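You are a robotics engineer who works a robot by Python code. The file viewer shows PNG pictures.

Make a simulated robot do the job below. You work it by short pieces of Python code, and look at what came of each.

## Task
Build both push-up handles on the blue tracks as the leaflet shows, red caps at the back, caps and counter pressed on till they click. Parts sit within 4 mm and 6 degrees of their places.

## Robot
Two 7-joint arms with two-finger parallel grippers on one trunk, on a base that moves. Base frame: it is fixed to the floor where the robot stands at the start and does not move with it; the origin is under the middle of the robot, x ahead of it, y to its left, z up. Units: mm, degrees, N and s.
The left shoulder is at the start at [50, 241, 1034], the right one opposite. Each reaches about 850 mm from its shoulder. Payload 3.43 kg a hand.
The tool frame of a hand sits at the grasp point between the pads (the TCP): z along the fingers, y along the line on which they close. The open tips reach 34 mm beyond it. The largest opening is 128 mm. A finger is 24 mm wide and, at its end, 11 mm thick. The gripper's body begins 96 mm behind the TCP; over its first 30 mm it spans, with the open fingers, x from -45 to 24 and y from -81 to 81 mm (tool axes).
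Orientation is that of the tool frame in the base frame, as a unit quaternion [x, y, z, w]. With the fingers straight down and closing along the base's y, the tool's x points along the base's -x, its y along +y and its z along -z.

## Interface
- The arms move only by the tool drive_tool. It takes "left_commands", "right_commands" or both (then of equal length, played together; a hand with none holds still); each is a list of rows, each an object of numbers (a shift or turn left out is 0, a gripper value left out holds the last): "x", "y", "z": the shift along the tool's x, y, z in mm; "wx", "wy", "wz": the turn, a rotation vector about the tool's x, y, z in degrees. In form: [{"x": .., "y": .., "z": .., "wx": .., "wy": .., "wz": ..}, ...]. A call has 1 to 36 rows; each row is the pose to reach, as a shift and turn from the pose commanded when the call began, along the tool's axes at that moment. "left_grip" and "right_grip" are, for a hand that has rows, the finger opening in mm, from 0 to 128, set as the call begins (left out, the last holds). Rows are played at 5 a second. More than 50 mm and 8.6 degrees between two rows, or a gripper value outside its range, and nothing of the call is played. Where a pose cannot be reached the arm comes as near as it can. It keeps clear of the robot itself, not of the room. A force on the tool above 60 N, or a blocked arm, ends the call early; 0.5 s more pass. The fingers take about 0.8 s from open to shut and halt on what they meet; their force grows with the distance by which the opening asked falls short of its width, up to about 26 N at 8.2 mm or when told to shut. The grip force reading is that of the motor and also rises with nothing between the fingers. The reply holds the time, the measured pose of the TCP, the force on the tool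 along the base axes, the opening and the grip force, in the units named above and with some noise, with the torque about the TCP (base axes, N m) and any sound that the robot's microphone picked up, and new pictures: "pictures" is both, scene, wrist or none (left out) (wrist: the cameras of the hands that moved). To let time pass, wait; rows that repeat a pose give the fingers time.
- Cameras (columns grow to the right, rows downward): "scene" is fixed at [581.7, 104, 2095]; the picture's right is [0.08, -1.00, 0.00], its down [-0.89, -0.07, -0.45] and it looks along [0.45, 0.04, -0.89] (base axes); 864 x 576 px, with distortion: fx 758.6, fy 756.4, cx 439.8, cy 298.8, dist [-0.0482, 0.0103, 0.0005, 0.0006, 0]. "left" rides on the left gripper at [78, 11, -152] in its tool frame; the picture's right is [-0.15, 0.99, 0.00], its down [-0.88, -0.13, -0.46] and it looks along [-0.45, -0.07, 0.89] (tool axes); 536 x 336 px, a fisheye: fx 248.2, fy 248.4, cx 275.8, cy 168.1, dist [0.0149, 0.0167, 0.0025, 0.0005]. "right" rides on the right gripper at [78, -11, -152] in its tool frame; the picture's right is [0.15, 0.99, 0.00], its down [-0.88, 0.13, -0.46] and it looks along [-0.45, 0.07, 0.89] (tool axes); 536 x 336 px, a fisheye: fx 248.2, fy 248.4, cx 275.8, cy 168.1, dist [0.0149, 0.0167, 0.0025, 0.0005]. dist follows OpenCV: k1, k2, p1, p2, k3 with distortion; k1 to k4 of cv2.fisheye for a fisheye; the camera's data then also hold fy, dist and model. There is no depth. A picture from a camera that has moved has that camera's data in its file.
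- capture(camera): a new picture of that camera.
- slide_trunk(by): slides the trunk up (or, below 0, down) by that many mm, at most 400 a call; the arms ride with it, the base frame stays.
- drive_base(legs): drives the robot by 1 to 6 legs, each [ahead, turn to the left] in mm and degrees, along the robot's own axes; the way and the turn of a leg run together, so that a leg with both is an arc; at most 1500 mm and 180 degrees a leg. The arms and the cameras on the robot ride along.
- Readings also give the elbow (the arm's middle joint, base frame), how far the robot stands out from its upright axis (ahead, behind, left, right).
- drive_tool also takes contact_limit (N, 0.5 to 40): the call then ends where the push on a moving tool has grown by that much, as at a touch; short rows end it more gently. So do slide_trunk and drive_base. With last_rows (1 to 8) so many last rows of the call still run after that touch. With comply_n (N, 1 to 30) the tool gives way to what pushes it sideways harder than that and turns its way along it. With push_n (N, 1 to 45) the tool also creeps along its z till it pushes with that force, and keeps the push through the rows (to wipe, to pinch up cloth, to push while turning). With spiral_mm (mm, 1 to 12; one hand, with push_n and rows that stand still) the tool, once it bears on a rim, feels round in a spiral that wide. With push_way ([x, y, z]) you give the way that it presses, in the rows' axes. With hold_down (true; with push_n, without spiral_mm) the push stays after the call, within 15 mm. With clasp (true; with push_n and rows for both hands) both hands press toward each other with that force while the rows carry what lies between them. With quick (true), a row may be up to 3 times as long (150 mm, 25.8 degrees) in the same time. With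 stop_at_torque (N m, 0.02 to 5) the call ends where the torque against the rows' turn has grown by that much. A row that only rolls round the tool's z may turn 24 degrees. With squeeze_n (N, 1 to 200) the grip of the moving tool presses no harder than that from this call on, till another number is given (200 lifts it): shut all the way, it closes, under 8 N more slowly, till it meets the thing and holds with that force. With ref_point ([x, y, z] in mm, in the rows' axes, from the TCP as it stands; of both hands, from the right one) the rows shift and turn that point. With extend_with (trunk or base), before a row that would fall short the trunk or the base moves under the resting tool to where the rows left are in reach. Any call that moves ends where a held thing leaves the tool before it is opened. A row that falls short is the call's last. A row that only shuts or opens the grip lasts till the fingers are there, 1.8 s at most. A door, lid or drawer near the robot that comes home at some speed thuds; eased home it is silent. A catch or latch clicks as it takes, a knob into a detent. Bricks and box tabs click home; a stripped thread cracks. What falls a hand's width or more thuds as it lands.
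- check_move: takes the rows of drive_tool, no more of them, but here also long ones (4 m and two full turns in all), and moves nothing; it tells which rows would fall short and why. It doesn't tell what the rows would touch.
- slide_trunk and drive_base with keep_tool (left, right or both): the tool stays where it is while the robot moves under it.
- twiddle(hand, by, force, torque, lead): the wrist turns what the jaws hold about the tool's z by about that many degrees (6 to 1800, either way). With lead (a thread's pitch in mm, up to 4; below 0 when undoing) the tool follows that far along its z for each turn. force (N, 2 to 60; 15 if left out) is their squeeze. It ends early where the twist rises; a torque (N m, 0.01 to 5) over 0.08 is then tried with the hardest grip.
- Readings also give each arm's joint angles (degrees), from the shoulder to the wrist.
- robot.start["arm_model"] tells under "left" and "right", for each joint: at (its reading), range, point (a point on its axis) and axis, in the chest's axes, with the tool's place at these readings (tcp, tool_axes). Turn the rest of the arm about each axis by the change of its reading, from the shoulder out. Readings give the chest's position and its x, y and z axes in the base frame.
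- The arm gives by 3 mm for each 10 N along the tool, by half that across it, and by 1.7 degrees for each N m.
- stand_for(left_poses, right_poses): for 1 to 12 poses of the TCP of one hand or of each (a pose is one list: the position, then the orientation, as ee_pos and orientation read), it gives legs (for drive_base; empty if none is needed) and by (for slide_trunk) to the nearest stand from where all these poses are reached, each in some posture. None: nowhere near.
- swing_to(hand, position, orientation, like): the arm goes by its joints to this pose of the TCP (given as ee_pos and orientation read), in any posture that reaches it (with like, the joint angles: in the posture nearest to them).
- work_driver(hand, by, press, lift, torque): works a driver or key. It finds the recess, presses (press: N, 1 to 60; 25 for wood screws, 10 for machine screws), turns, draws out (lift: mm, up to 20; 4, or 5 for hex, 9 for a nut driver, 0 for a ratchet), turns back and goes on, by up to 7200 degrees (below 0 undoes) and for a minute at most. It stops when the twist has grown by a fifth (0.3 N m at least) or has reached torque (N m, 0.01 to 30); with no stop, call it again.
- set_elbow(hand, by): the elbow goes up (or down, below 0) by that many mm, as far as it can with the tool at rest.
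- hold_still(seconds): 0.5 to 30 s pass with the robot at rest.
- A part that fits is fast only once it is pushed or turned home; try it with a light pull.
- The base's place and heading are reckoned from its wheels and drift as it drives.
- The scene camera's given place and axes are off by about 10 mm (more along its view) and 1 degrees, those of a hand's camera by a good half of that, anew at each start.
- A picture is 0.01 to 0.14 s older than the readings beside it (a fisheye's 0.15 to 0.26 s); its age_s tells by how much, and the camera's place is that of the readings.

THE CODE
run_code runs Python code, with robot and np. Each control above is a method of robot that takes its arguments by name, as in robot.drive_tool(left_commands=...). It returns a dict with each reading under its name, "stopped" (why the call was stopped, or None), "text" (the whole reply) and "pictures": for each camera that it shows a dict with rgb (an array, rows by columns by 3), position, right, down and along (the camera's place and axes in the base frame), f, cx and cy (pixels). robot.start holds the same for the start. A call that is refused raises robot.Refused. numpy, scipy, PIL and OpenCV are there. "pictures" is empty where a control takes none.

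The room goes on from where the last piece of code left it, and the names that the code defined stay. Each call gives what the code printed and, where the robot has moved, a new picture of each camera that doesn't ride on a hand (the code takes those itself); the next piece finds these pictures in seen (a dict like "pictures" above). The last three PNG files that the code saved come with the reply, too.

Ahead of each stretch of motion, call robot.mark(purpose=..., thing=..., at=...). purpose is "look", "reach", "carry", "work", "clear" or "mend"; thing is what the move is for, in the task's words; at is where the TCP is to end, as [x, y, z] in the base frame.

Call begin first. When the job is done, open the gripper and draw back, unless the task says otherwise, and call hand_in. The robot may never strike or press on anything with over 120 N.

Request:
begin()

```text
The code runs in /workdir/runs/start0.
clock: 0.0
left_ee_pos: [418.9, 324.5, 1101.5]
left_orientation: [-0.001, 1.0, 0.0, 0.0]
left_contact_force: [0.5, 1.2, 0.4]
left_ft_torque: [-0.01, 0.0, 0.02]
left_width: 127.9
left_gripper_force: 0.1
left_joint angles: [-20.6, 139.5, 41.1, 82.4, 134.9, -103.1, 24.9]
left_elbow: [149.3, 435.3, 1256.7]
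right_ee_pos: [371.4, -20.3, 1156.0]
right_orientation: [0.0, 1.0, 0.0, 0.0]
right_contact_force: [0.8, 0.4, -0.6]
right_ft_torque: [0.0, 0.0, 0.0]
right_width: 128.1
right_gripper_force: 0.1
right_joint angles: [134.9, 8.3, -84.6, 67.2, 129.8, -115.2, 70.3]
right_elbow: [268.7, -264.4, 1252.5]
trunk travel left (down, up): [-205.0, 196.0]
robot x, y, heading: [-1.8, 0.9, 0.1]
stands out: [464.0, 280.0, 506.0, 331.0]
chest position: [1.0, 0.6, 1032.2]
chest axes: [[1.0, 0.0, 0.0], [0.0, 1.0, 0.0], [0.0, 0.0, 1.0]]
at 0 s; pictures: scene
```

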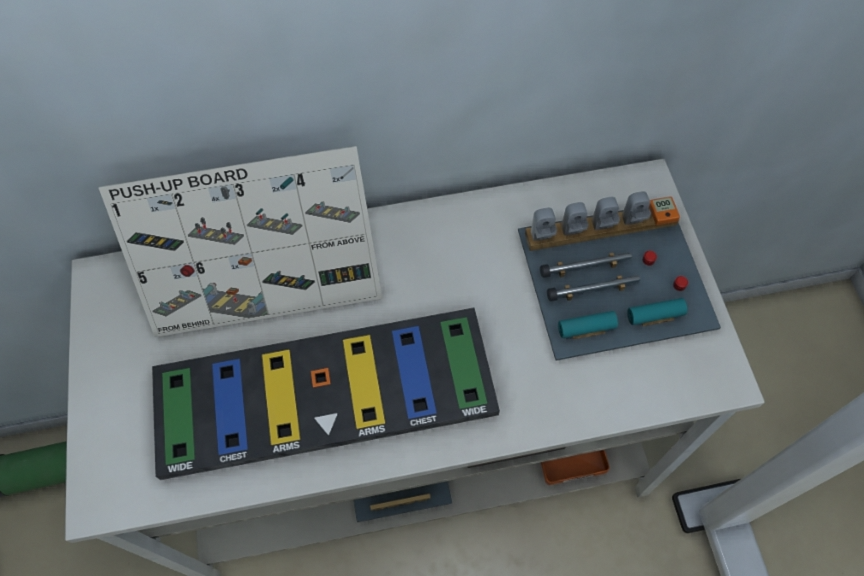

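```python
import cv2, os
from PIL import Image
print(robot.start.keys())
print(robot.start['arm_model'])
s=robot.capture(camera='scene')
p=s['pictures']['scene']
print({k:v for k,v in p.items() if k!='rgb'})
ims=[robot.capture(camera='scene')['pictures']['scene']['rgb'].astype(float) for i in range(8)]
S0=np.mean(ims,0).astype(np.uint8)
def crop(img,x0,y0,x1,y1,k,name):
    c=cv2.resize(img[y0:y1,x0:x1],None,fx=k,fy=k,interpolation=cv2.INTER_CUBIC)
    Image.fromarray(c).save(name)
crop(S0,90,135,390,345,5,'a.png')
crop(S0,500,170,740,370,6,'b.png')
crop(S0,140,290,510,490,4,'c.png')
```

```text
dict_keys(['stopped', 'text', 'clock', 'left_ee_pos', 'left_orientation', 'left_contact_force', 'left_ft_torque', 'left_width', 'left_gripper_force', 'left_joint angles', 'left_elbow', 'right_ee_pos', 'right_orientation', 'right_contact_force', 'right_ft_torque', 'right_width', 'right_gripper_force', 'right_joint angles', 'right_elbow', 'trunk travel left (down, up)', 'robot x, y, heading', 'stands out', 'chest position', 'chest axes', 'pictures', 'arm_model'])
{'left': {'at': [-20.63, 139.47, 41.07, 82.37, 134.87, -103.11, 24.86], 'range': [[-66.0, 170.0], [-23.0, 147.0], [-147.0, 147.0], [2.0, 144.0], [-164.0, 164.0], [-115.0, 115.0], [-172.0, 172.0]], 'point': [[50.0, 176.8, 0.0], [50.0, 241.2, 0.0], [74.9, 301.6, 66.2], [150.1, 432.6, 223.2], [238.0, 407.6, 258.8], [418.4, 324.2, 305.1], [418.4, 324.2, 250.1]], 'axis': [[0.0, -1.0, 0.0], [0.9359, 0.0, -0.3523], [-0.2678, -0.6498, -0.7113], [0.4423, 0.573, -0.69], [-0.884, 0.4086, -0.2272], [-0.4195, -0.9077, -0.0003], [-0.0005, -0.0001, 1.0]], 'slides': [False, False, False, False, False, False, False], 'tcp': [418.5, 324.3, 69.1], 'tool_axes': [[-1.0, -0.001, -0.0005], [-0.001, 1.0, 0.0001], [0.0005, 0.0001, -1.0]]}, 'right':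 {'at': [134.89, 8.33, -84.63, 67.23, 129.75, -115.17, 70.33], 'range': [[-66.0, 170.0], [-23.0, 147.0], [-147.0, 147.0], [2.0, 144.0], [-164.0, 164.0], [-115.0, 115.0], [-172.0, 172.0]], 'point': [[50.0, -176.7, 0.0], [50.0, -241.1, 0.0], [115.2, -254.6, 64.9], [268.0, -266.3, 219.8], [309.9, -194.8, 272.2], [372.1, -21.0, 359.0], [372.1, -21.0, 304.0]], 'axis': [[0.0, -1.0, 0.0], [0.7057, 0.0, -0.7085], [0.701, -0.1448, 0.6983], [-0.7122, -0.0926, 0.6958], [0.3046, 0.8523, 0.4252], [0.9417, -0.3366, 0.0], [0.0, 0.0, -1.0]], 'slides': [False, False, False, False, False, False, False], 'tcp': [372.1, -21.0, 123.0], 'tool_axes': [[-1.0, 0.0, 0.0], [0.0, 1.0, 0.0], [0.0, 0.0, -1.0]]}}
{'position': array([ 581.7,  104. , 2095. ]), 'right': array([ 0.0793, -0.9969,  0.    ]), 'down': array([-0.8892, -0.0707, -0.452 ]), 'along': array([ 0.4506,  0.0358, -0.892 ]), 'f': 758.6, 'cx': 439.8, 'cy': 298.8, 'fy': 756.4, 'dist': array([-0.0482,  0.0103,  0.0005,  0.0006,  0.    ]), 'model': 'radial', 'age_s': 0.04}
at 0 s; pictures: a.png, b.png, c.png
```

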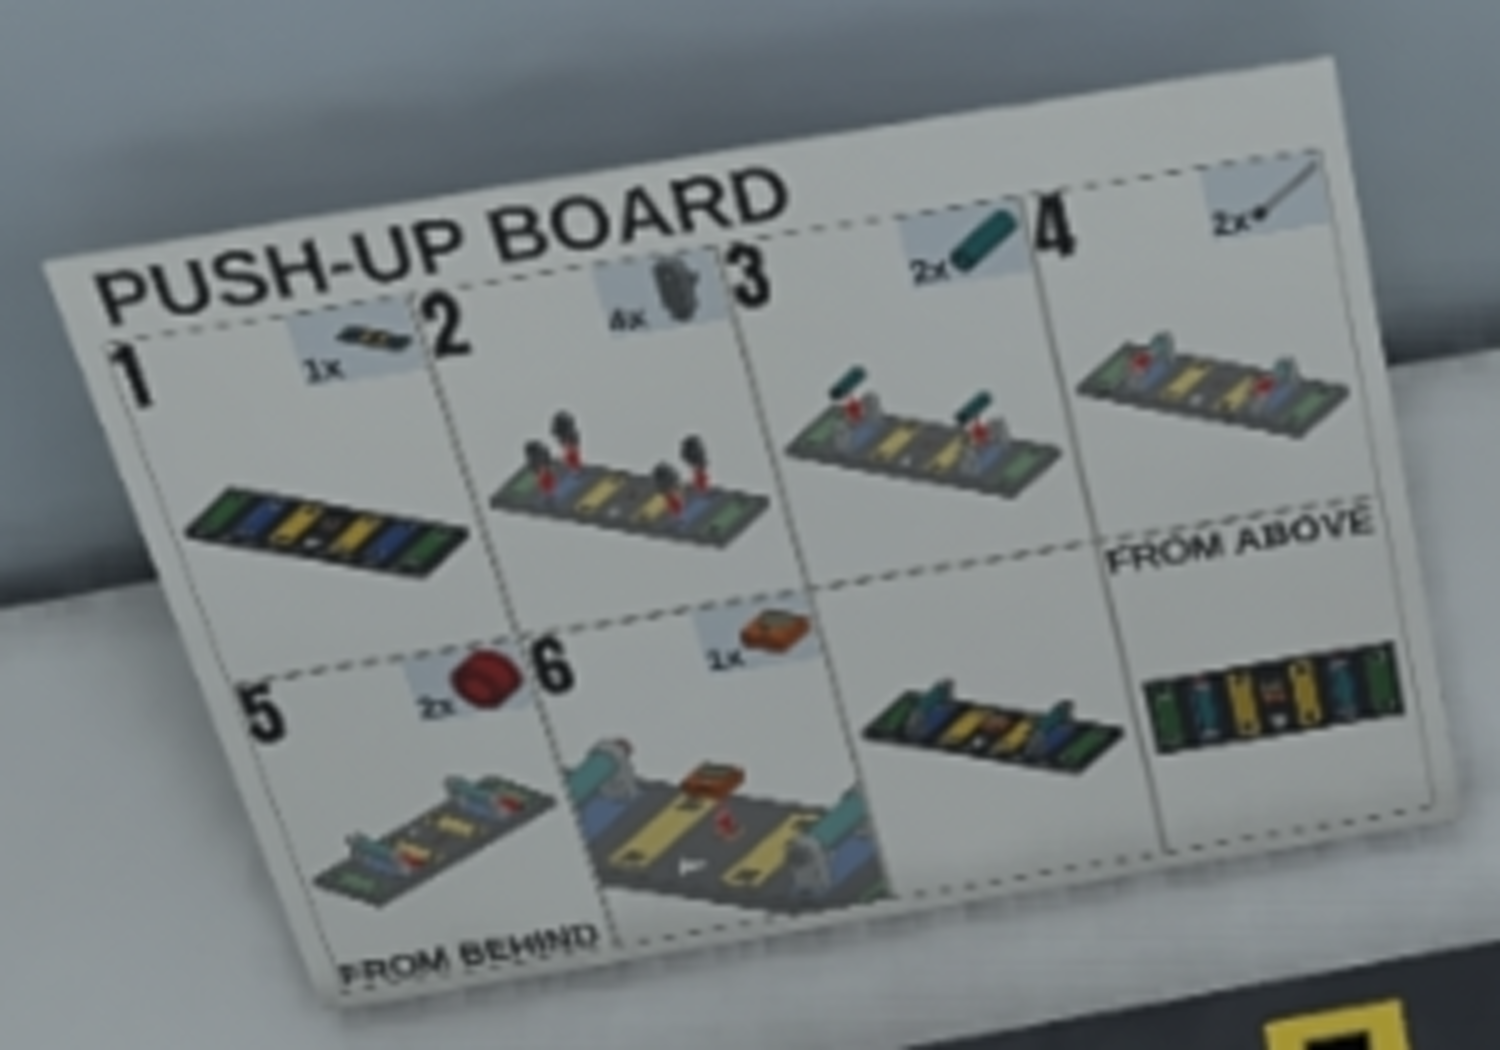

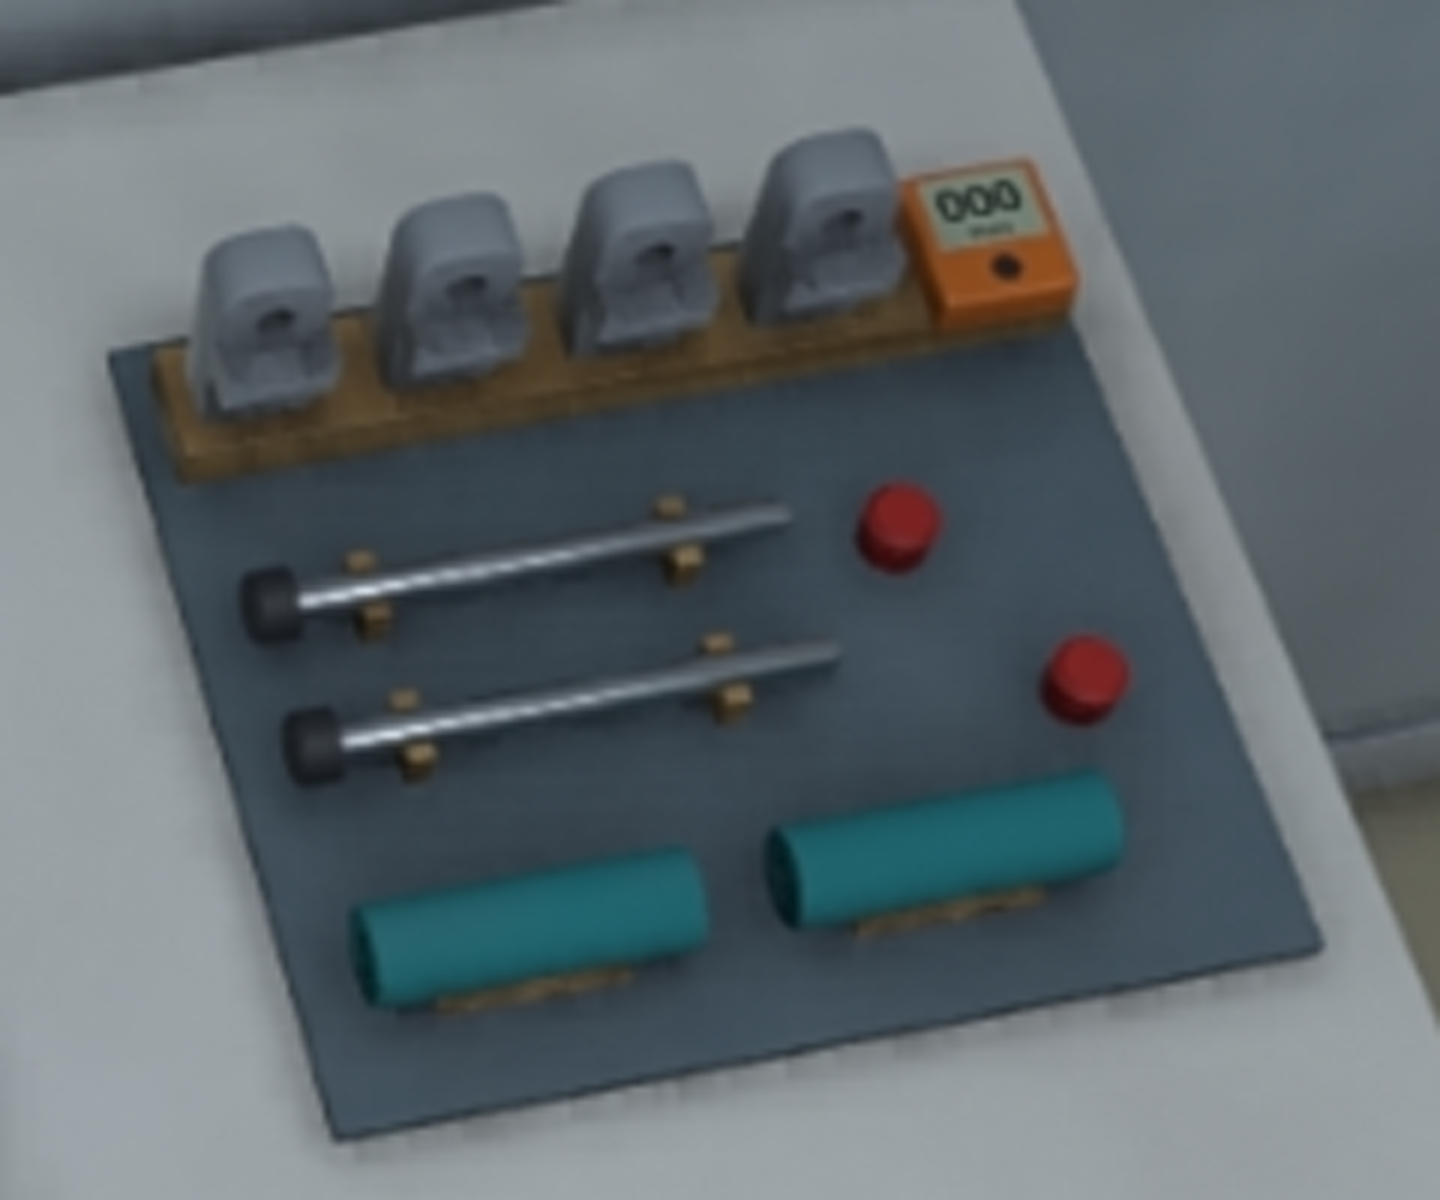

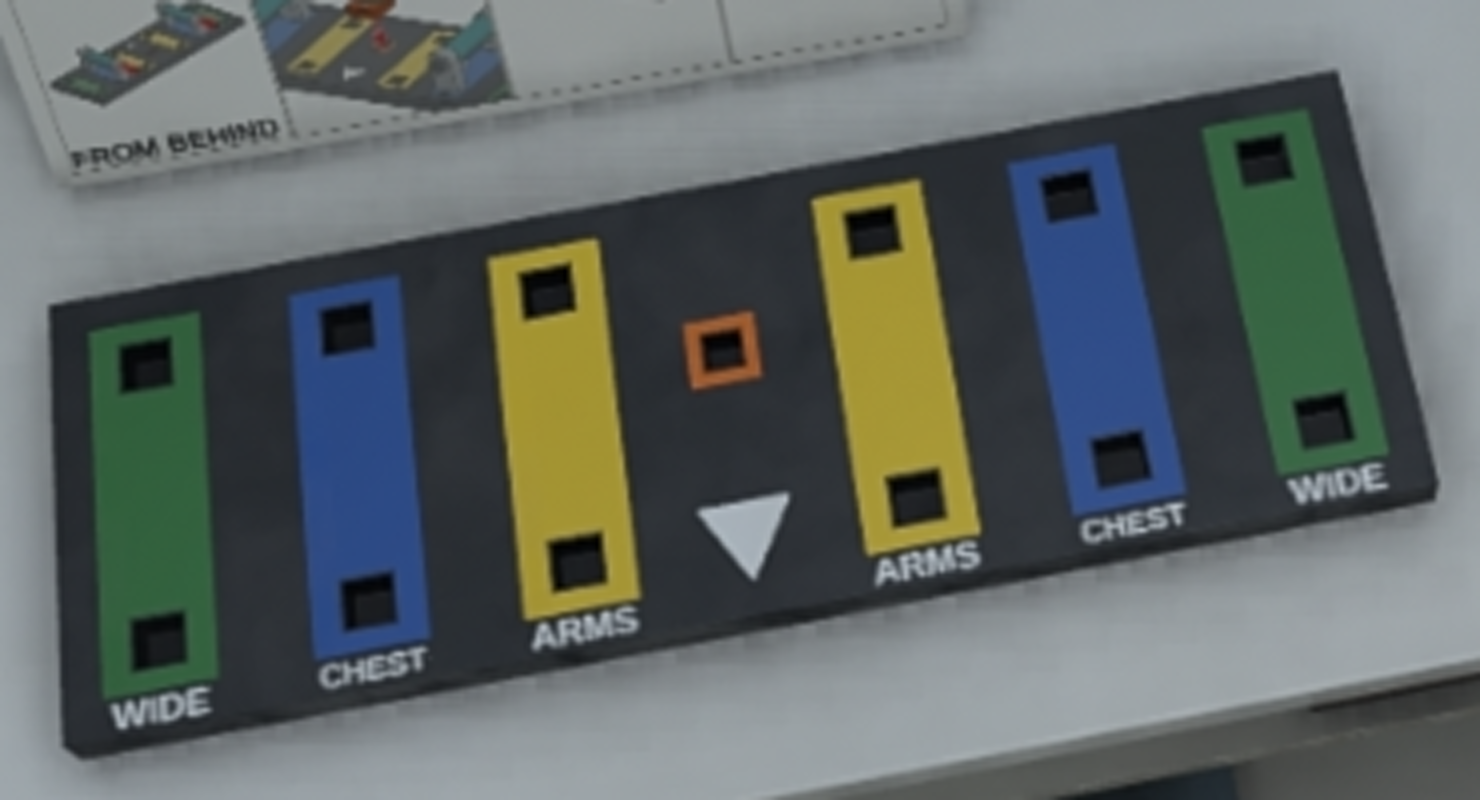

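```python
def cap(cam,n=4):
    ps=[robot.capture(camera=cam)['pictures'][cam] for i in range(n)]
    p=dict(ps[-1]); p['rgb']=np.mean([q['rgb'].astype(float) for q in ps],0).round().astype(np.uint8)
    for k in ['position','right','down','along']:
        p[k]=np.mean([q[k] for q in ps],0)
    return p
L0=cap('left');R0=cap('right')
SC0=dict(p);SC0['rgb']=S0
for q in (L0,R0): print({k:v for k,v in q.items() if k!='rgb'})
crop(L0['rgb'],0,0,536,336,3,'a.png');crop(R0['rgb'],0,0,536,336,3,'b.png')
crop(S0,0,0,864,576,2,'c.png')
```

```text
{'position': array([ 341. ,  334.8, 1255.4]), 'right': array([1.457e-01, 9.894e-01, 6.000e-04]), 'down': array([ 0.8792, -0.1298,  0.4584]), 'along': array([ 0.4536, -0.0663, -0.8888]), 'f': 248.2, 'cx': 275.8, 'cy': 168.1, 'fy': 248.4, 'dist': array([0.0149, 0.0167, 0.0025, 0.0005]), 'model': 'fisheye', 'age_s': 0.185}
{'position': array([ 293.5,  -33.7, 1307.6]), 'right': array([-1.458e-01,  9.893e-01, -3.000e-04]), 'down': array([0.8808, 0.1299, 0.4552]), 'along': array([ 0.4504,  0.0661, -0.8903]), 'f': 248.2, 'cx': 275.8, 'cy': 168.1, 'fy': 248.4, 'dist': array([0.0149, 0.0167, 0.0025, 0.0005]), 'model': 'fisheye', 'age_s': 0.211}
at 0 s; pictures: a.png, b.png, c.png
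```

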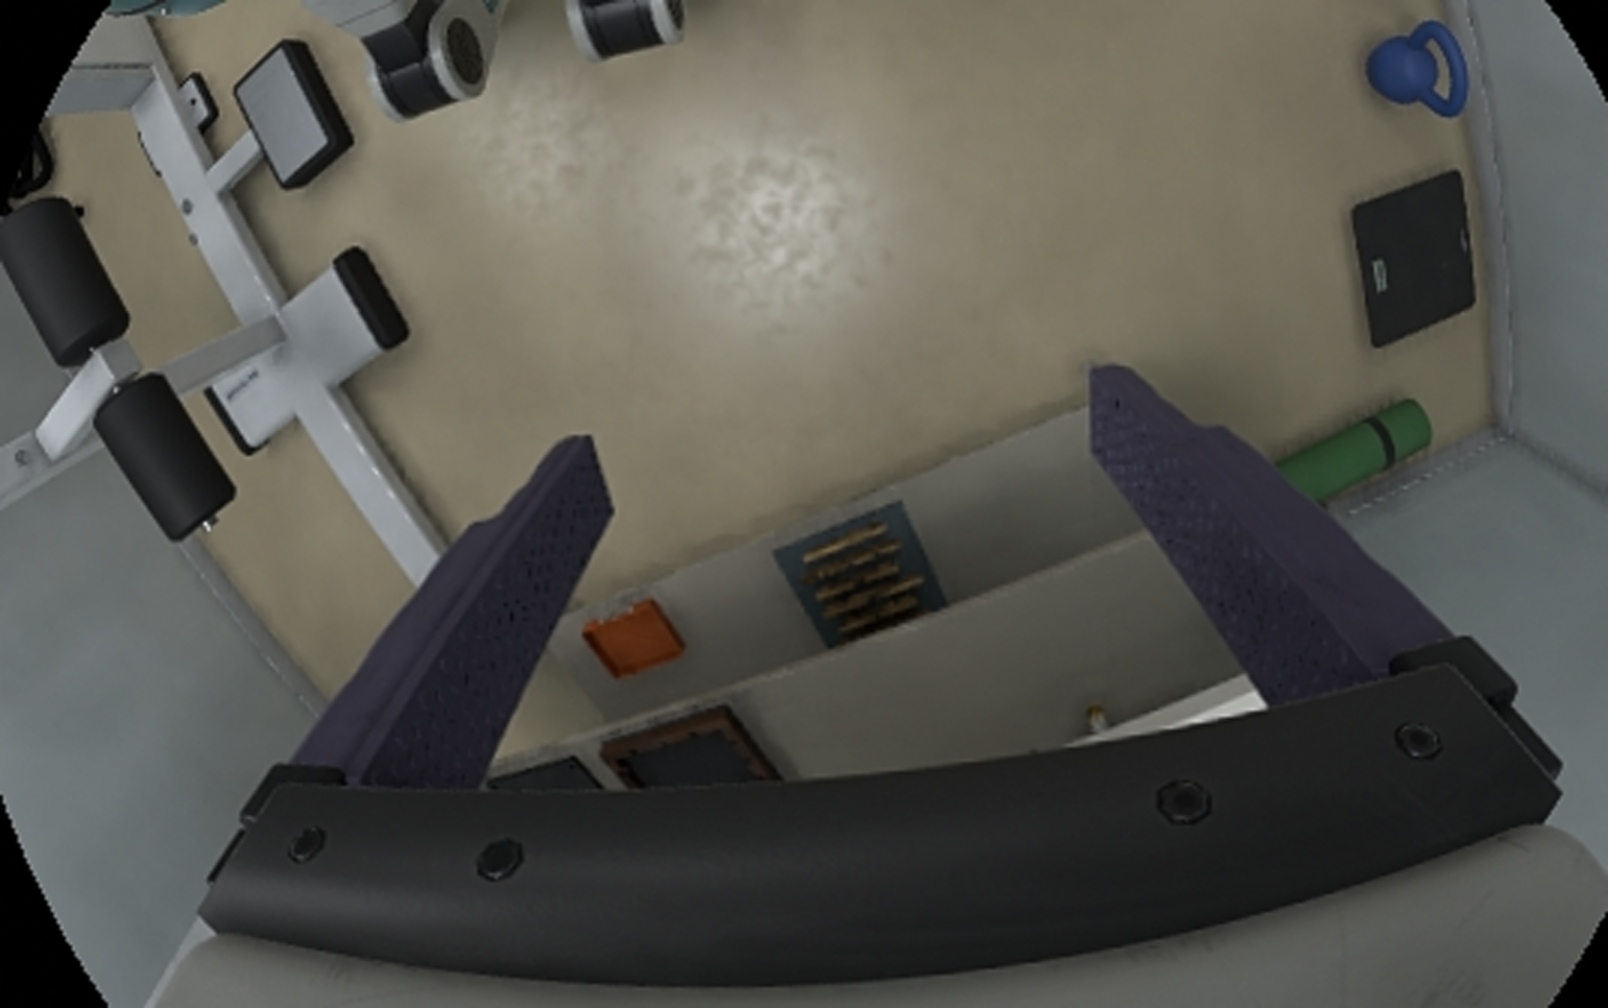

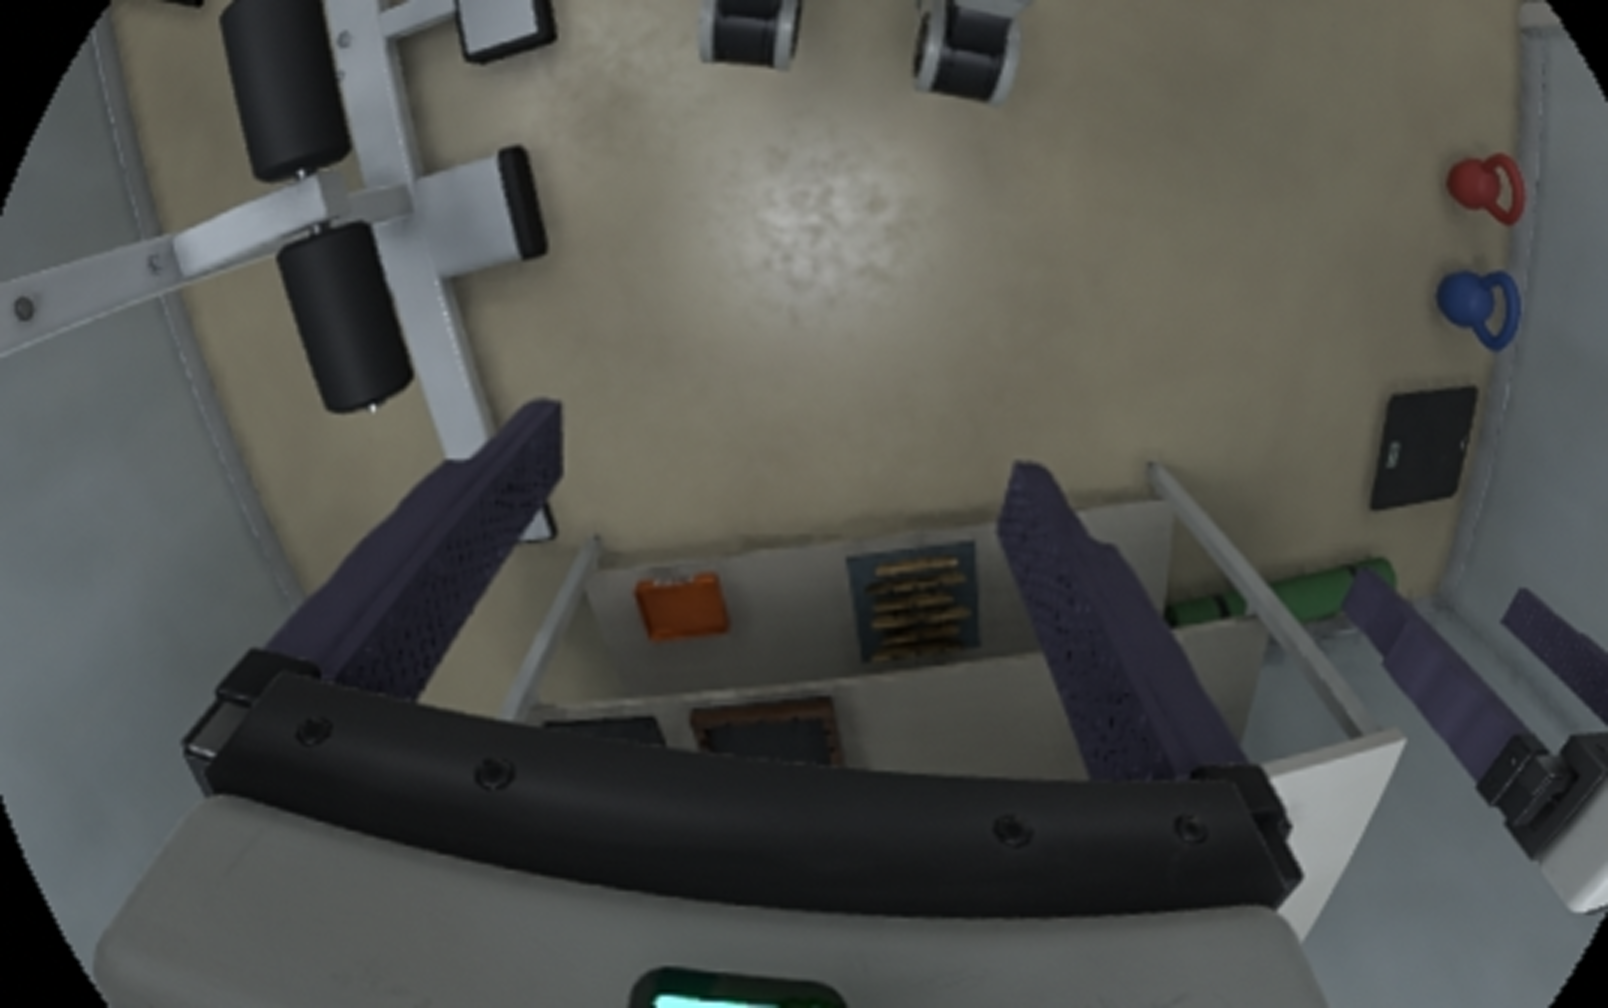

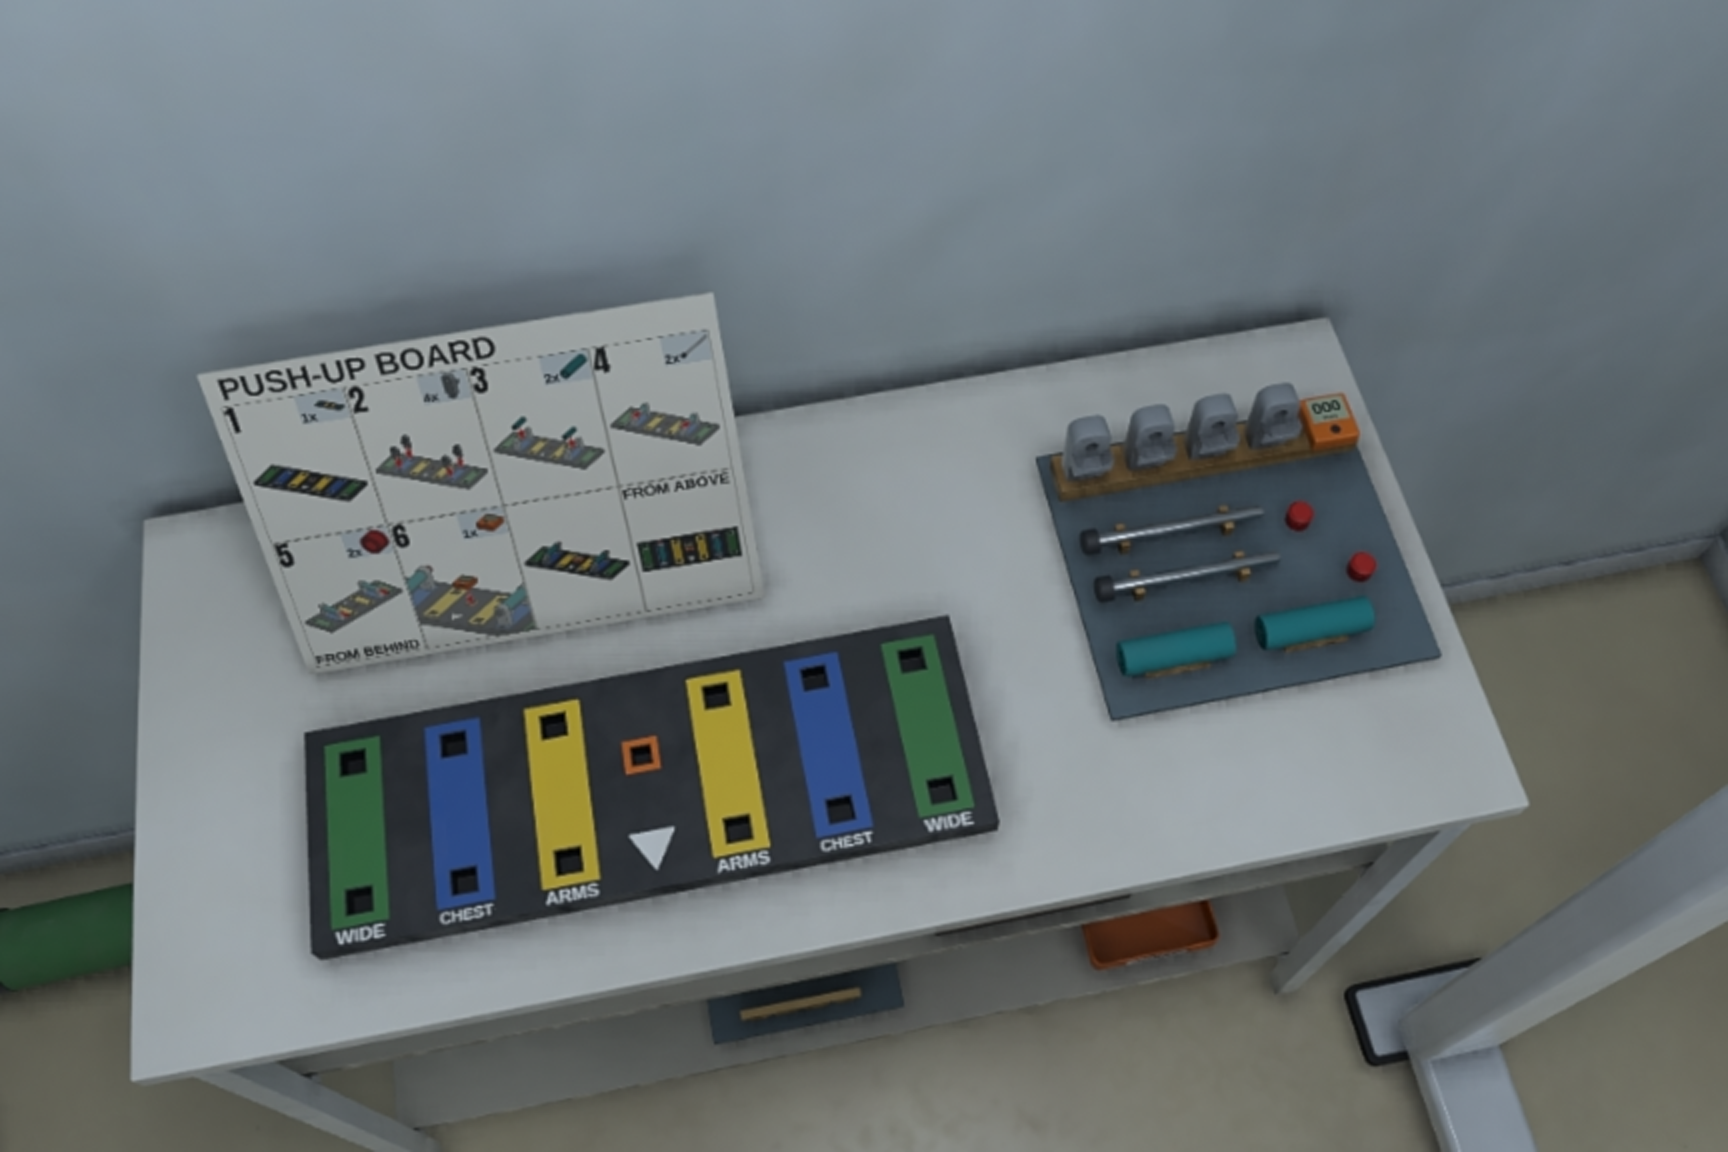

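```python
from scipy.spatial.transform import Rotation as Rot
from scipy.optimize import least_squares
np.set_printoptions(precision=2,suppress=True,linewidth=160)
def KD(p): return np.array([[p['f'],0,p['cx']],[0,p['fy'],p['cy']],[0,0,1.]]),np.array(p['dist'],float)
def camR(p):
    M=np.stack([p['right'],p['down'],p['along']],1); u,_,vt=np.linalg.svd(M); return u@vt
def ray(p,uv):
    K,D=KD(p); a=np.array(uv,float).reshape(-1,1,2)
    n=(cv2.fisheye.undistortPoints(a,K,D) if p['model']=='fisheye' else cv2.undistortPoints(a,K,D)).reshape(-1,2)
    d=np.c_[n,np.ones(len(n))]@camR(p).T
    d/=np.linalg.norm(d,axis=1)[:,None]
    return d if np.ndim(uv)>1 else d[0]
def proj(p,X):
    K,D=KD(p); Y=(np.array(X,float).reshape(-1,3)-p['position'])@camR(p)
    if p['model']=='fisheye':
        r=np.hypot(Y[:,0],Y[:,1])+1e-12; th=np.arctan2(r,Y[:,2]); td=th*(1+D[0]*th**2+D[1]*th**4+D[2]*th**6+D[3]*th**8)
        o=np.c_[p['f']*td*Y[:,0]/r+p['cx'],p['fy']*td*Y[:,1]/r+p['cy']]
    else:
        o=cv2.projectPoints(Y.reshape(-1,1,3),np.zeros(3),np.zeros(3),K,D)[0].reshape(-1,2)
    return o if np.ndim(X)>1 else o[0]
def onz(p,uv,z):
    d=ray(p,uv); t=(z-p['position'][2])/d[...,2]
    return p['position']+d*np.array(t)[...,None]
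def tri(obs):
    A=np.zeros((3,3));b=np.zeros(3)
    for p,uv in obs:
        d=ray(p,uv);M=np.eye(3)-np.outer(d,d);A+=M;b+=M@p['position']
    X=np.linalg.solve(A,b)
    return X,[float(np.linalg.norm(proj(p,X)-uv).round(2)) for p,uv in obs]
def un(x,y,k,x0=0,y0=0): return np.array([(x+.5)/k-.5+x0,(y+.5)/k-.5+y0])
print(tri([(SC0,un(131,1078,2)),(R0,un(1405,740,3))]))
print(tri([(SC0,un(1283,992,2)),(R0,un(595,538,3))]))
print(onz(SC0,un(1283,992,2),0),onz(R0,un(595,538,3),0),onz(R0,un(1152,464,3),0))
for z in (800,850,900):
    print(z)
    for n,uv in dict(FL=(131,1078),FR=(1527,803),BL=(146,520),BR=(1329,318),bFL=(313,948),bFR=(999,820),bBL=(305,732),bBR=(948,617)).items():
        print(n,onz(SC0,un(*uv,2),z))
```

```text
(array([740.11, 726.39, 825.38]), [5.82, 2.33])
(array([1062.  , -392.47,   64.52]), [1.43, 0.61])
[1077.07 -412.13    0.  ] [1101.76 -407.1     0.  ] [765.21 702.33   0.  ]
800
FL [736.76 744.84 800.  ]
FR [1074.97 -442.52  800.  ]
BL [1265.22  891.01  800.  ]
BR [1607.35 -292.83  800.  ]
bFL [858.44 617.51 800.  ]
bFR [1022.54   32.72  800.  ]
bBL [1055.47  673.99  800.  ]
bBR [1220.84   90.04  800.  ]
850
FL [730.78 720.1  850.  ]
FR [1055.92 -421.42  850.  ]
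BL [1238.83  860.63  850.  ]
BR [1567.75 -277.51  850.  ]
bFL [847.75 597.69 850.  ]
bFR [1005.52   35.47  850.  ]
bBL [1037.18  651.98  850.  ]
bBR [1196.16   90.58  850.  ]
900
FL [724.79 695.36 900.  ]
FR [1036.88 -400.32  900.  ]
BL [1212.44  830.24  900.  ]
BR [1528.15 -262.19  900.  ]
bFL [837.07 577.86 900.  ]
bFR [988.5   38.22 900.  ]
bBL [1018.88  629.97  900.  ]
bBR [1171.48   91.12  900.  ]
at 0 s; pictures: none, as the robot has not moved
```

```python
ZT=825.
FL=onz(SC0,un(131,1078,2),ZT);FR=onz(SC0,un(1527,803,2),ZT)
ev=(FL-FR);ev/=np.linalg.norm(ev);eu=np.array([ev[1],-ev[0],0]);print(eu,np.degrees(np.arctan2(eu[1],eu[0])))
O=np.array([*( (FL+FR)/2)[:2],0])
def T(X): X=np.array(X)-O; return np.stack([X@eu,X@ev,X[...,2]],-1)
def Ti(U): U=np.array(U,float); return O+U[...,0:1]*eu+U[...,1:2]*ev+U[...,2:3]*np.array([0,0,1.])
print('O',O,'robot',T([0,0,0]))
cb=lambda x,y:un(x,y,6,500,170); cc=lambda x,y:un(x,y,4,140,290)
for n,uv,h in [('holeLB',cc(347,329),24),('holeLF',cc(369,602),24),('holeRB',cc(1069,195),24),('holeRF',cc(1121,459),24),('sock',cc(722,350),24),
 ('bBL',cc(50,306),24),('bFL',cc(64,743),24),('bFR',cc(1439,485),24),('bBR',cc(1337,71),24),
 ('post1',cb(265,255),95),('post2',cb(455,222),95),('post3',cb(645,190),95),('post4',cb(835,158),95),('counter',cb(990,232),40),
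 ('rod1h',cb(270,605),22),('rod1t',cb(792,514),22),('rod2h',cb(312,748),22),('rod2t',cb(840,650),22),('cap1',cb(903,515),22),('cap2',cb(1090,668),22),
 ('g1a',cb(368,955),22),('g1b',cb(700,893),22),('g2a',cb(785,877),22),('g2b',cb(1115,817),22),
 ('leafL',un(313,673,2),0),('leafR',un(763,595,2),0),('BL',un(146,520,2),0),('BR',un(1329,318,2),0),('FL',un(131,1078,2),0)]:
    print(n,T(onz(SC0,uv,ZT+h)))
print('wheels',[onz(R0,un(*a,3),70) for a in [(705,62),(790,68),(918,90),(1000,102)]])
print('gym',[T(onz(R0,un(*a,3),30)) for a in [(545,255),(520,148),(555,535),(552,40)]], T(onz(SC0,un(1347,990,2),20)),T(onz(SC0,un(1372,1062,2),20)))
print('shelf',tri([(L0,un(775,550,3)),(R0,un(848,557,3)),(SC0,un(903,1005,2))]),tri([(L0,un(727,706,3)),(R0,un(833,699,3))]))
print('roll',tri([(L0,un(210,524,3)),(R0,un(373,407,3))]),tri([(L0,un(22,459,3)),(R0,un(155,263,3))]))
print('legs',T(onz(R0,un(595,538,3),0)),T(onz(R0,un(1152,464,3),0)))
def topview(p,z,u0,u1,v0,v1,k,Tf=Ti):
    uu,vv=np.meshgrid(np.arange(u1,u0,-1/k),np.arange(v1,v0,-1/k),indexing='ij')
    X=Tf(np.stack([uu,vv,np.full_like(uu,z)],-1).reshape(-1,3)); m=proj(p,X).reshape(*uu.shape,2).astype(np.float32)
    return cv2.remap(p['rgb'],m[...,0],m[...,1],cv2.INTER_CUBIC)
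Image.fromarray(topview(SC0,ZT+24,-50,600,-650,650,1.2)).save('a.png')
```

```text
[0.96 0.27 0.  ] 15.898854310302953
O [899.61 150.25   0.  ] robot [-906.35  101.93    0.  ]
holeLB [232.75 315.77 849.  ]
holeLF [106.55 315.85 849.  ]
holeRB [233.98  -8.06 849.  ]
holeRF [107.09  -7.84 849.  ]
sock [190.62 154.34 849.  ]
bBL [269.54 445.42 849.  ]
bFL [ 70.45 445.98 849.  ]
bFR [  68.72 -139.29  849.  ]
bBR [ 271.04 -139.38  849.  ]
post1 [ 404.1  -298.21  920.  ]
post2 [ 404.44 -359.09  920.  ]
post3 [ 404.46 -420.49  920.  ]
post4 [ 404.5  -482.54  920.  ]
counter [ 400.84 -547.58  865.  ]
rod1h [ 321.7  -287.01  847.  ]
rod1t [ 321.23 -458.52  847.  ]
rod2h [ 270.18 -286.67  847.  ]
rod2t [ 271.09 -458.04  847.  ]
cap1 [ 313.96 -493.21  847.  ]
cap2 [ 249.56 -533.16  847.  ]
g1a [ 198.74 -284.8   847.  ]
g1b [ 198.84 -389.58  847.  ]
g2a [ 198.9  -416.72  847.  ]
g2b [ 198.42 -523.1   847.  ]
leafL [339.47 443.87 825.  ]
leafR [337.42  23.16 825.  ]
BL [537.7  601.27 825.  ]
BR [ 542.35 -607.22  825.  ]
FL [  0.   605.38 825.  ]
wheels [array([ 171.24, -248.94,   70.  ]), array([ 166.51, -113.69,   70.  ]), array([170.44,  90.89,  70.  ]), array([163.08, 224.24,  70.  ])]
gym [array([-543.77, -528.65,   30.  ]), array([-740.84, -533.57,   30.  ]), array([   8.74, -663.7 ,   30.  ]), array([-912.47, -440.96,   30.  ])] [  -1.78 -670.24   20.  ] [-100.44 -671.76   20.  ]
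shelf (array([1014.12,  118.19,   77.77]), [3.39, 1.59, 5.85]) (array([1045.54,   83.82,  461.87]), [0.13, 0.13])
roll (array([ 591.29, -501.11,  607.79]), [2.03, 2.33]) (array([ 420.04, -749.62,  678.12]), [1.67, 2.03])
legs [  41.74 -591.4     0.  ] [ 21.98 567.78   0.  ]
at 0 s; pictures: a.png
```

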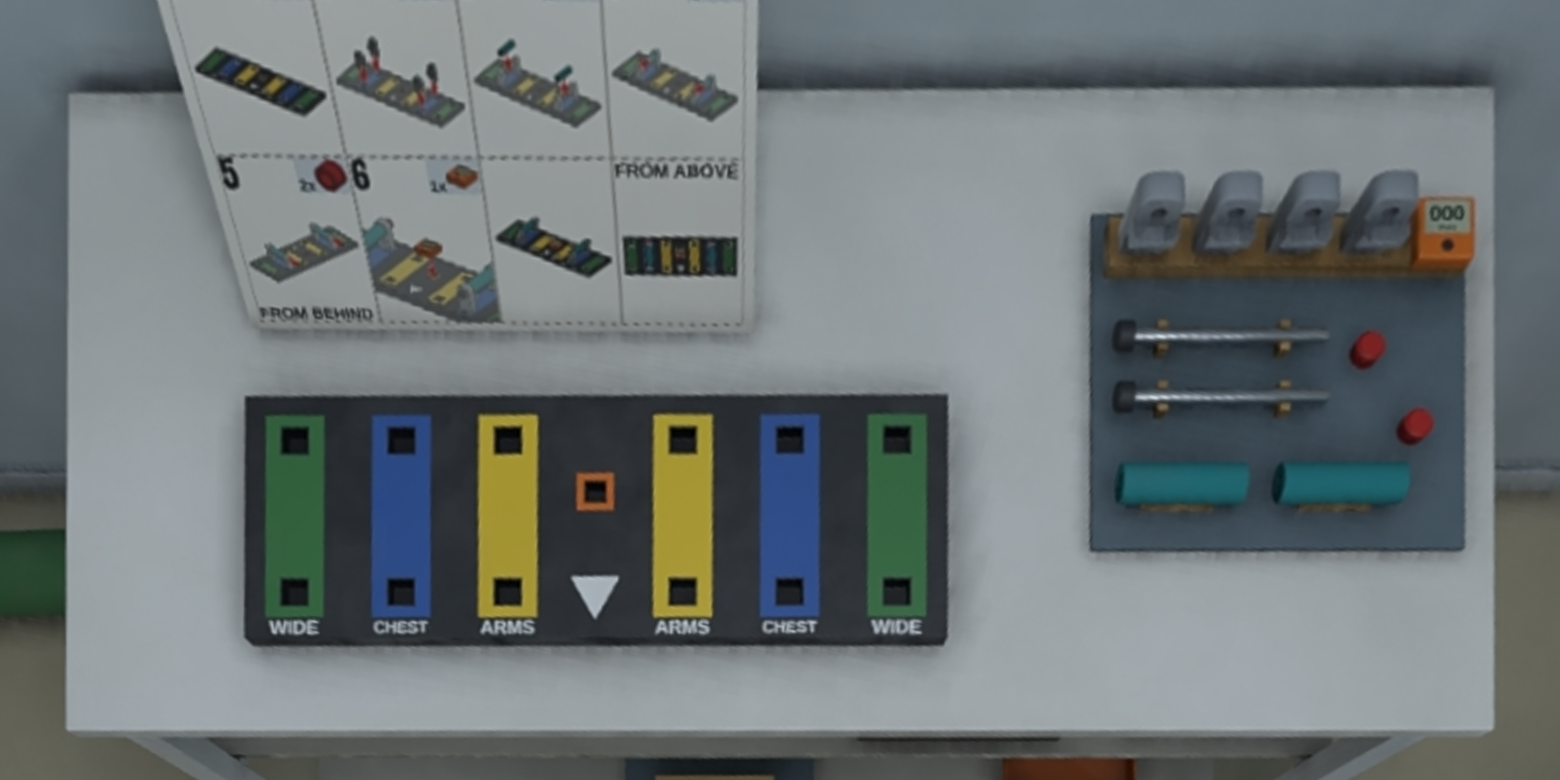

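```python
def onplane(p,uv,n,X0):
    d=ray(p,uv); t=((X0-p['position'])@n)/(d@n); return p['position']+d*np.array(t)[...,None]
print('leaf TL',T(onplane(SC0,un(198,375,2),ev,Ti([0,444,0]))))
for z in (1000,1040,1080): print(z,T(onz(SC0,un(198,375,2),z)),T(onz(SC0,un(713,292,2),z)))
print('low shelf',[T(onz(R0,un(*a,3),78)) for a in [(592,572),(1170,500)]],T(onz(SC0,un(400,1128,2),78)),T(onz(SC0,un(1295,950,2),78)))
print('mid shelf',[T(onz(R0,un(*a,3),450)) for a in [(540,708),(1265,615)]])
print('gym col',[ (z,T(onz(SC0,un(1405,1020,2),z)).round(),T(onz(SC0,un(1727,792,2),z)).round()) for z in (60,300,600,800,900,1000)])
AM=robot.start['arm_model']
def fk(hand,q,allp=False):
    m=AM[hand];R=np.eye(3);t=np.zeros(3);P=[];A=[]
    for i in range(7):
        a=np.array(m['axis'][i]);a=a/np.linalg.norm(a);pt=np.array(m['point'][i])
        P.append(R@pt+t);A.append(R@a)
        Ri=cv2.Rodrigues(a*np.radians(q[i]-m['at'][i]))[0]
        t=t+R@(pt-Ri@pt);R=R@Ri
    X=R@np.array(m['tcp'])+t;Rt=R@np.array(m['tool_axes']).T
    return (X,Rt,np.array(P),np.array(A)) if allp else (X,Rt)
for h in ('left','right'):
    X,Rt,P,A=fk(h,[0,0,0,0,0,0,0],True);print(h,X,Rt,P,A,sep='\n')
crop(R0['rgb'],200,0,380,60,8,'a.png');crop(L0['rgb'],80,0,260,60,8,'b.png')
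```

```text
leaf TL [ 486.55  444.   1094.25]
1000 [ 562.35  481.8  1000.  ] [ 560.58   20.31 1000.  ]
1040 [ 530.18  465.76 1040.  ] [ 528.47   21.13 1040.  ]
1080 [ 498.01  449.71 1080.  ] [ 496.36   21.94 1080.  ]
low shelf [array([  77.31, -585.98,   78.  ]), array([ 66.62, 578.6 ,  78.  ])] [ 58.66 592.52  78.  ] [  54.66 -599.18   78.  ]
mid shelf [array([ 109.15, -585.74,  450.  ]), array([ 87.86, 598.17, 450.  ])]
gym col [(60, array([ -62., -719.,   60.]), array([  149., -1287.,    60.])), (300, array([ -92., -630.,  300.]), array([   94., -1130.,   300.])), (600, array([-130., -517.,  600.]), array([  25., -934.,  600.])), (800, array([-155., -442.,  800.]), array([ -21., -804.,  800.])), (900, array([-168., -405.,  900.]), array([ -44., -738.,  900.])), (1000, array([-180., -367., 1000.]), array([ -67., -673., 1000.]))]
left
[  49.88  241.28 -846.03]
[[-1. -0.  0.]
 [-0.  1. -0.]
 [-0. -0. -1.]]
[[  50.    176.8     0.  ]
 [  50.    241.2     0.  ]
 [  49.99  241.25  -93.01]
 [  69.98  241.26 -309.95]
 [  49.94  241.27 -405.96]
 [  49.88  241.24 -610.03]
 [  49.86  241.22 -665.03]]
[[ 0. -1.  0.]
 [ 1.  0.  0.]
 [-0. -0.  1.]
 [ 0. -1. -0.]
 [-0.  0.  1.]
 [-0. -1.  0.]
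 [-0.  0.  1.]]
right
[  50.05 -241.17 -845.92]
[[-1.  0.  0.]
 [ 0.  1.  0.]
 [-0.  0. -1.]]
[[  50.   -176.7     0.  ]
 [  50.   -241.1     0.  ]
 [  49.96 -241.13  -92.98]
 [  69.98 -241.15 -309.95]
 [  49.96 -241.13 -405.94]
 [  50.03 -241.19 -609.92]
 [  50.03 -241.19 -664.92]]
[[ 0. -1.  0.]
 [-1.  0.  0.]
 [-0.  0. -1.]
 [-0. -1. -0.]
 [-0.  0. -1.]
 [-0. -1. -0.]
 [ 0.  0. -1.]]
at 0 s; pictures: a.png, b.png
```

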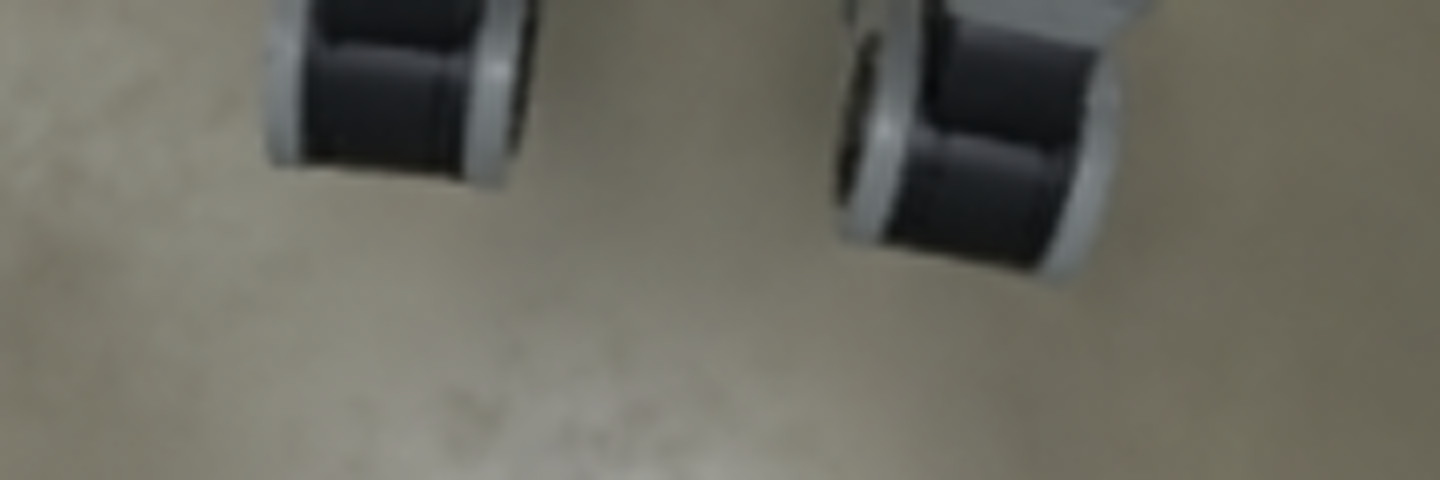

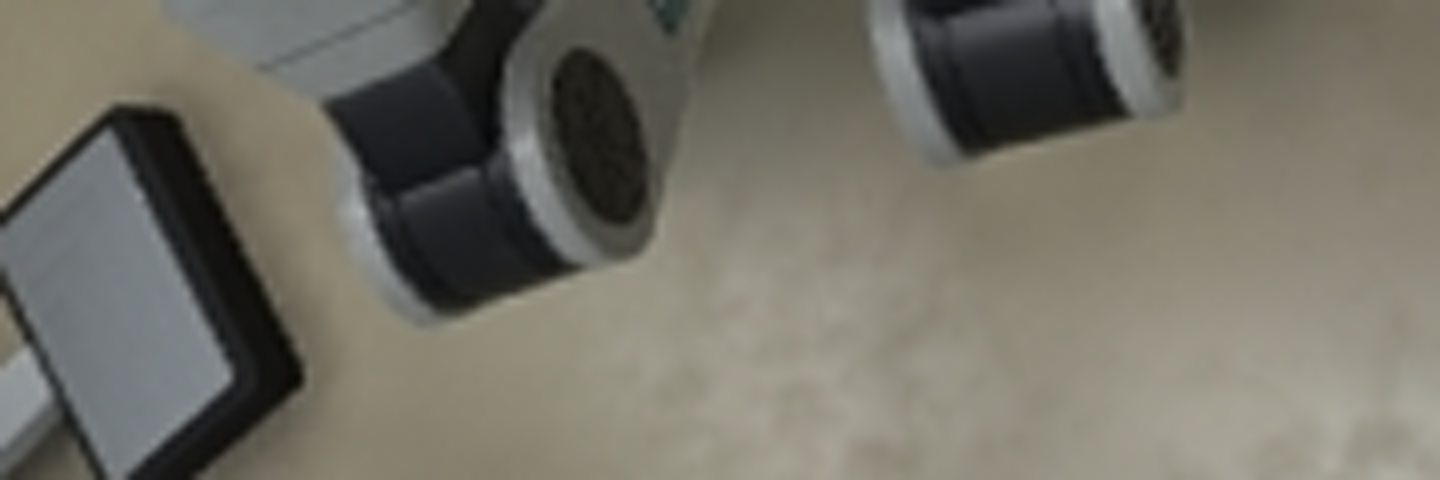

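```python
a=lambda x,y:un(x,y,8,200,0); b=lambda x,y:un(x,y,8,80,0)
for r_,l_ in [((275,162),(410,322)),((500,186),(632,258)),((842,238),(935,168)),((1075,280),(1170,115))]:
    print(tri([(R0,a(*r_)),(L0,b(*l_))]))
def quat(R): return Rot.from_matrix(R).as_quat()
RT=np.stack([eu,ev,[0,0,1.]],1)
Rd=np.diag([-1.,1,-1])
def rz(a): return Rot.from_euler('z',a,degrees=True).as_matrix()
def ry(a): return Rot.from_euler('y',a,degrees=True).as_matrix()
def rx(a): return Rot.from_euler('x',a,degrees=True).as_matrix()
def pose(U,R): return [*map(float,Ti(U)),*map(float,quat(RT@R))]
for ps in ([[404,-298,920],[400,-547,890],[233,316,920],[107,316,920]],[[404,-298,920],[400,-547,890]],[[450,-298,920]],[[480,0,920]],[[404,-298,920],[400,-547,890],[233,0,920]]):
    try: print(robot.stand_for(right_poses=[pose(u,Rd) for u in ps])['text'])
    except Exception as e: print(e)
```

```text
(array([ 187.28, -201.06,  351.78]), [2.71, 2.59])
(array([ 183.62, -100.38,  301.29]), [2.3, 2.27])
(array([185.46,  64.4 , 316.72]), [2.25, 2.33])
(array([185.55, 177.57, 321.14]), [1.7, 1.82])
legs: [[0.0, -6.3], [679.2, 0.0], [0.0, 96.3]]
by: 100.0
legs: [[0.0, -11.3], [764.9, 0.0], [0.0, 71.3]]
by: 0.0
legs: [[0.0, -11.3], [764.9, 0.0], [0.0, 71.3]]
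by: 100.0
legs: [[0.0, 6.3], [679.2, 0.0], [0.0, 83.7]]
by: 0.0
legs: [[0.0, -11.3], [764.9, 0.0], [0.0, 71.3]]
by: 0.0
at 0 s; pictures: scene
```

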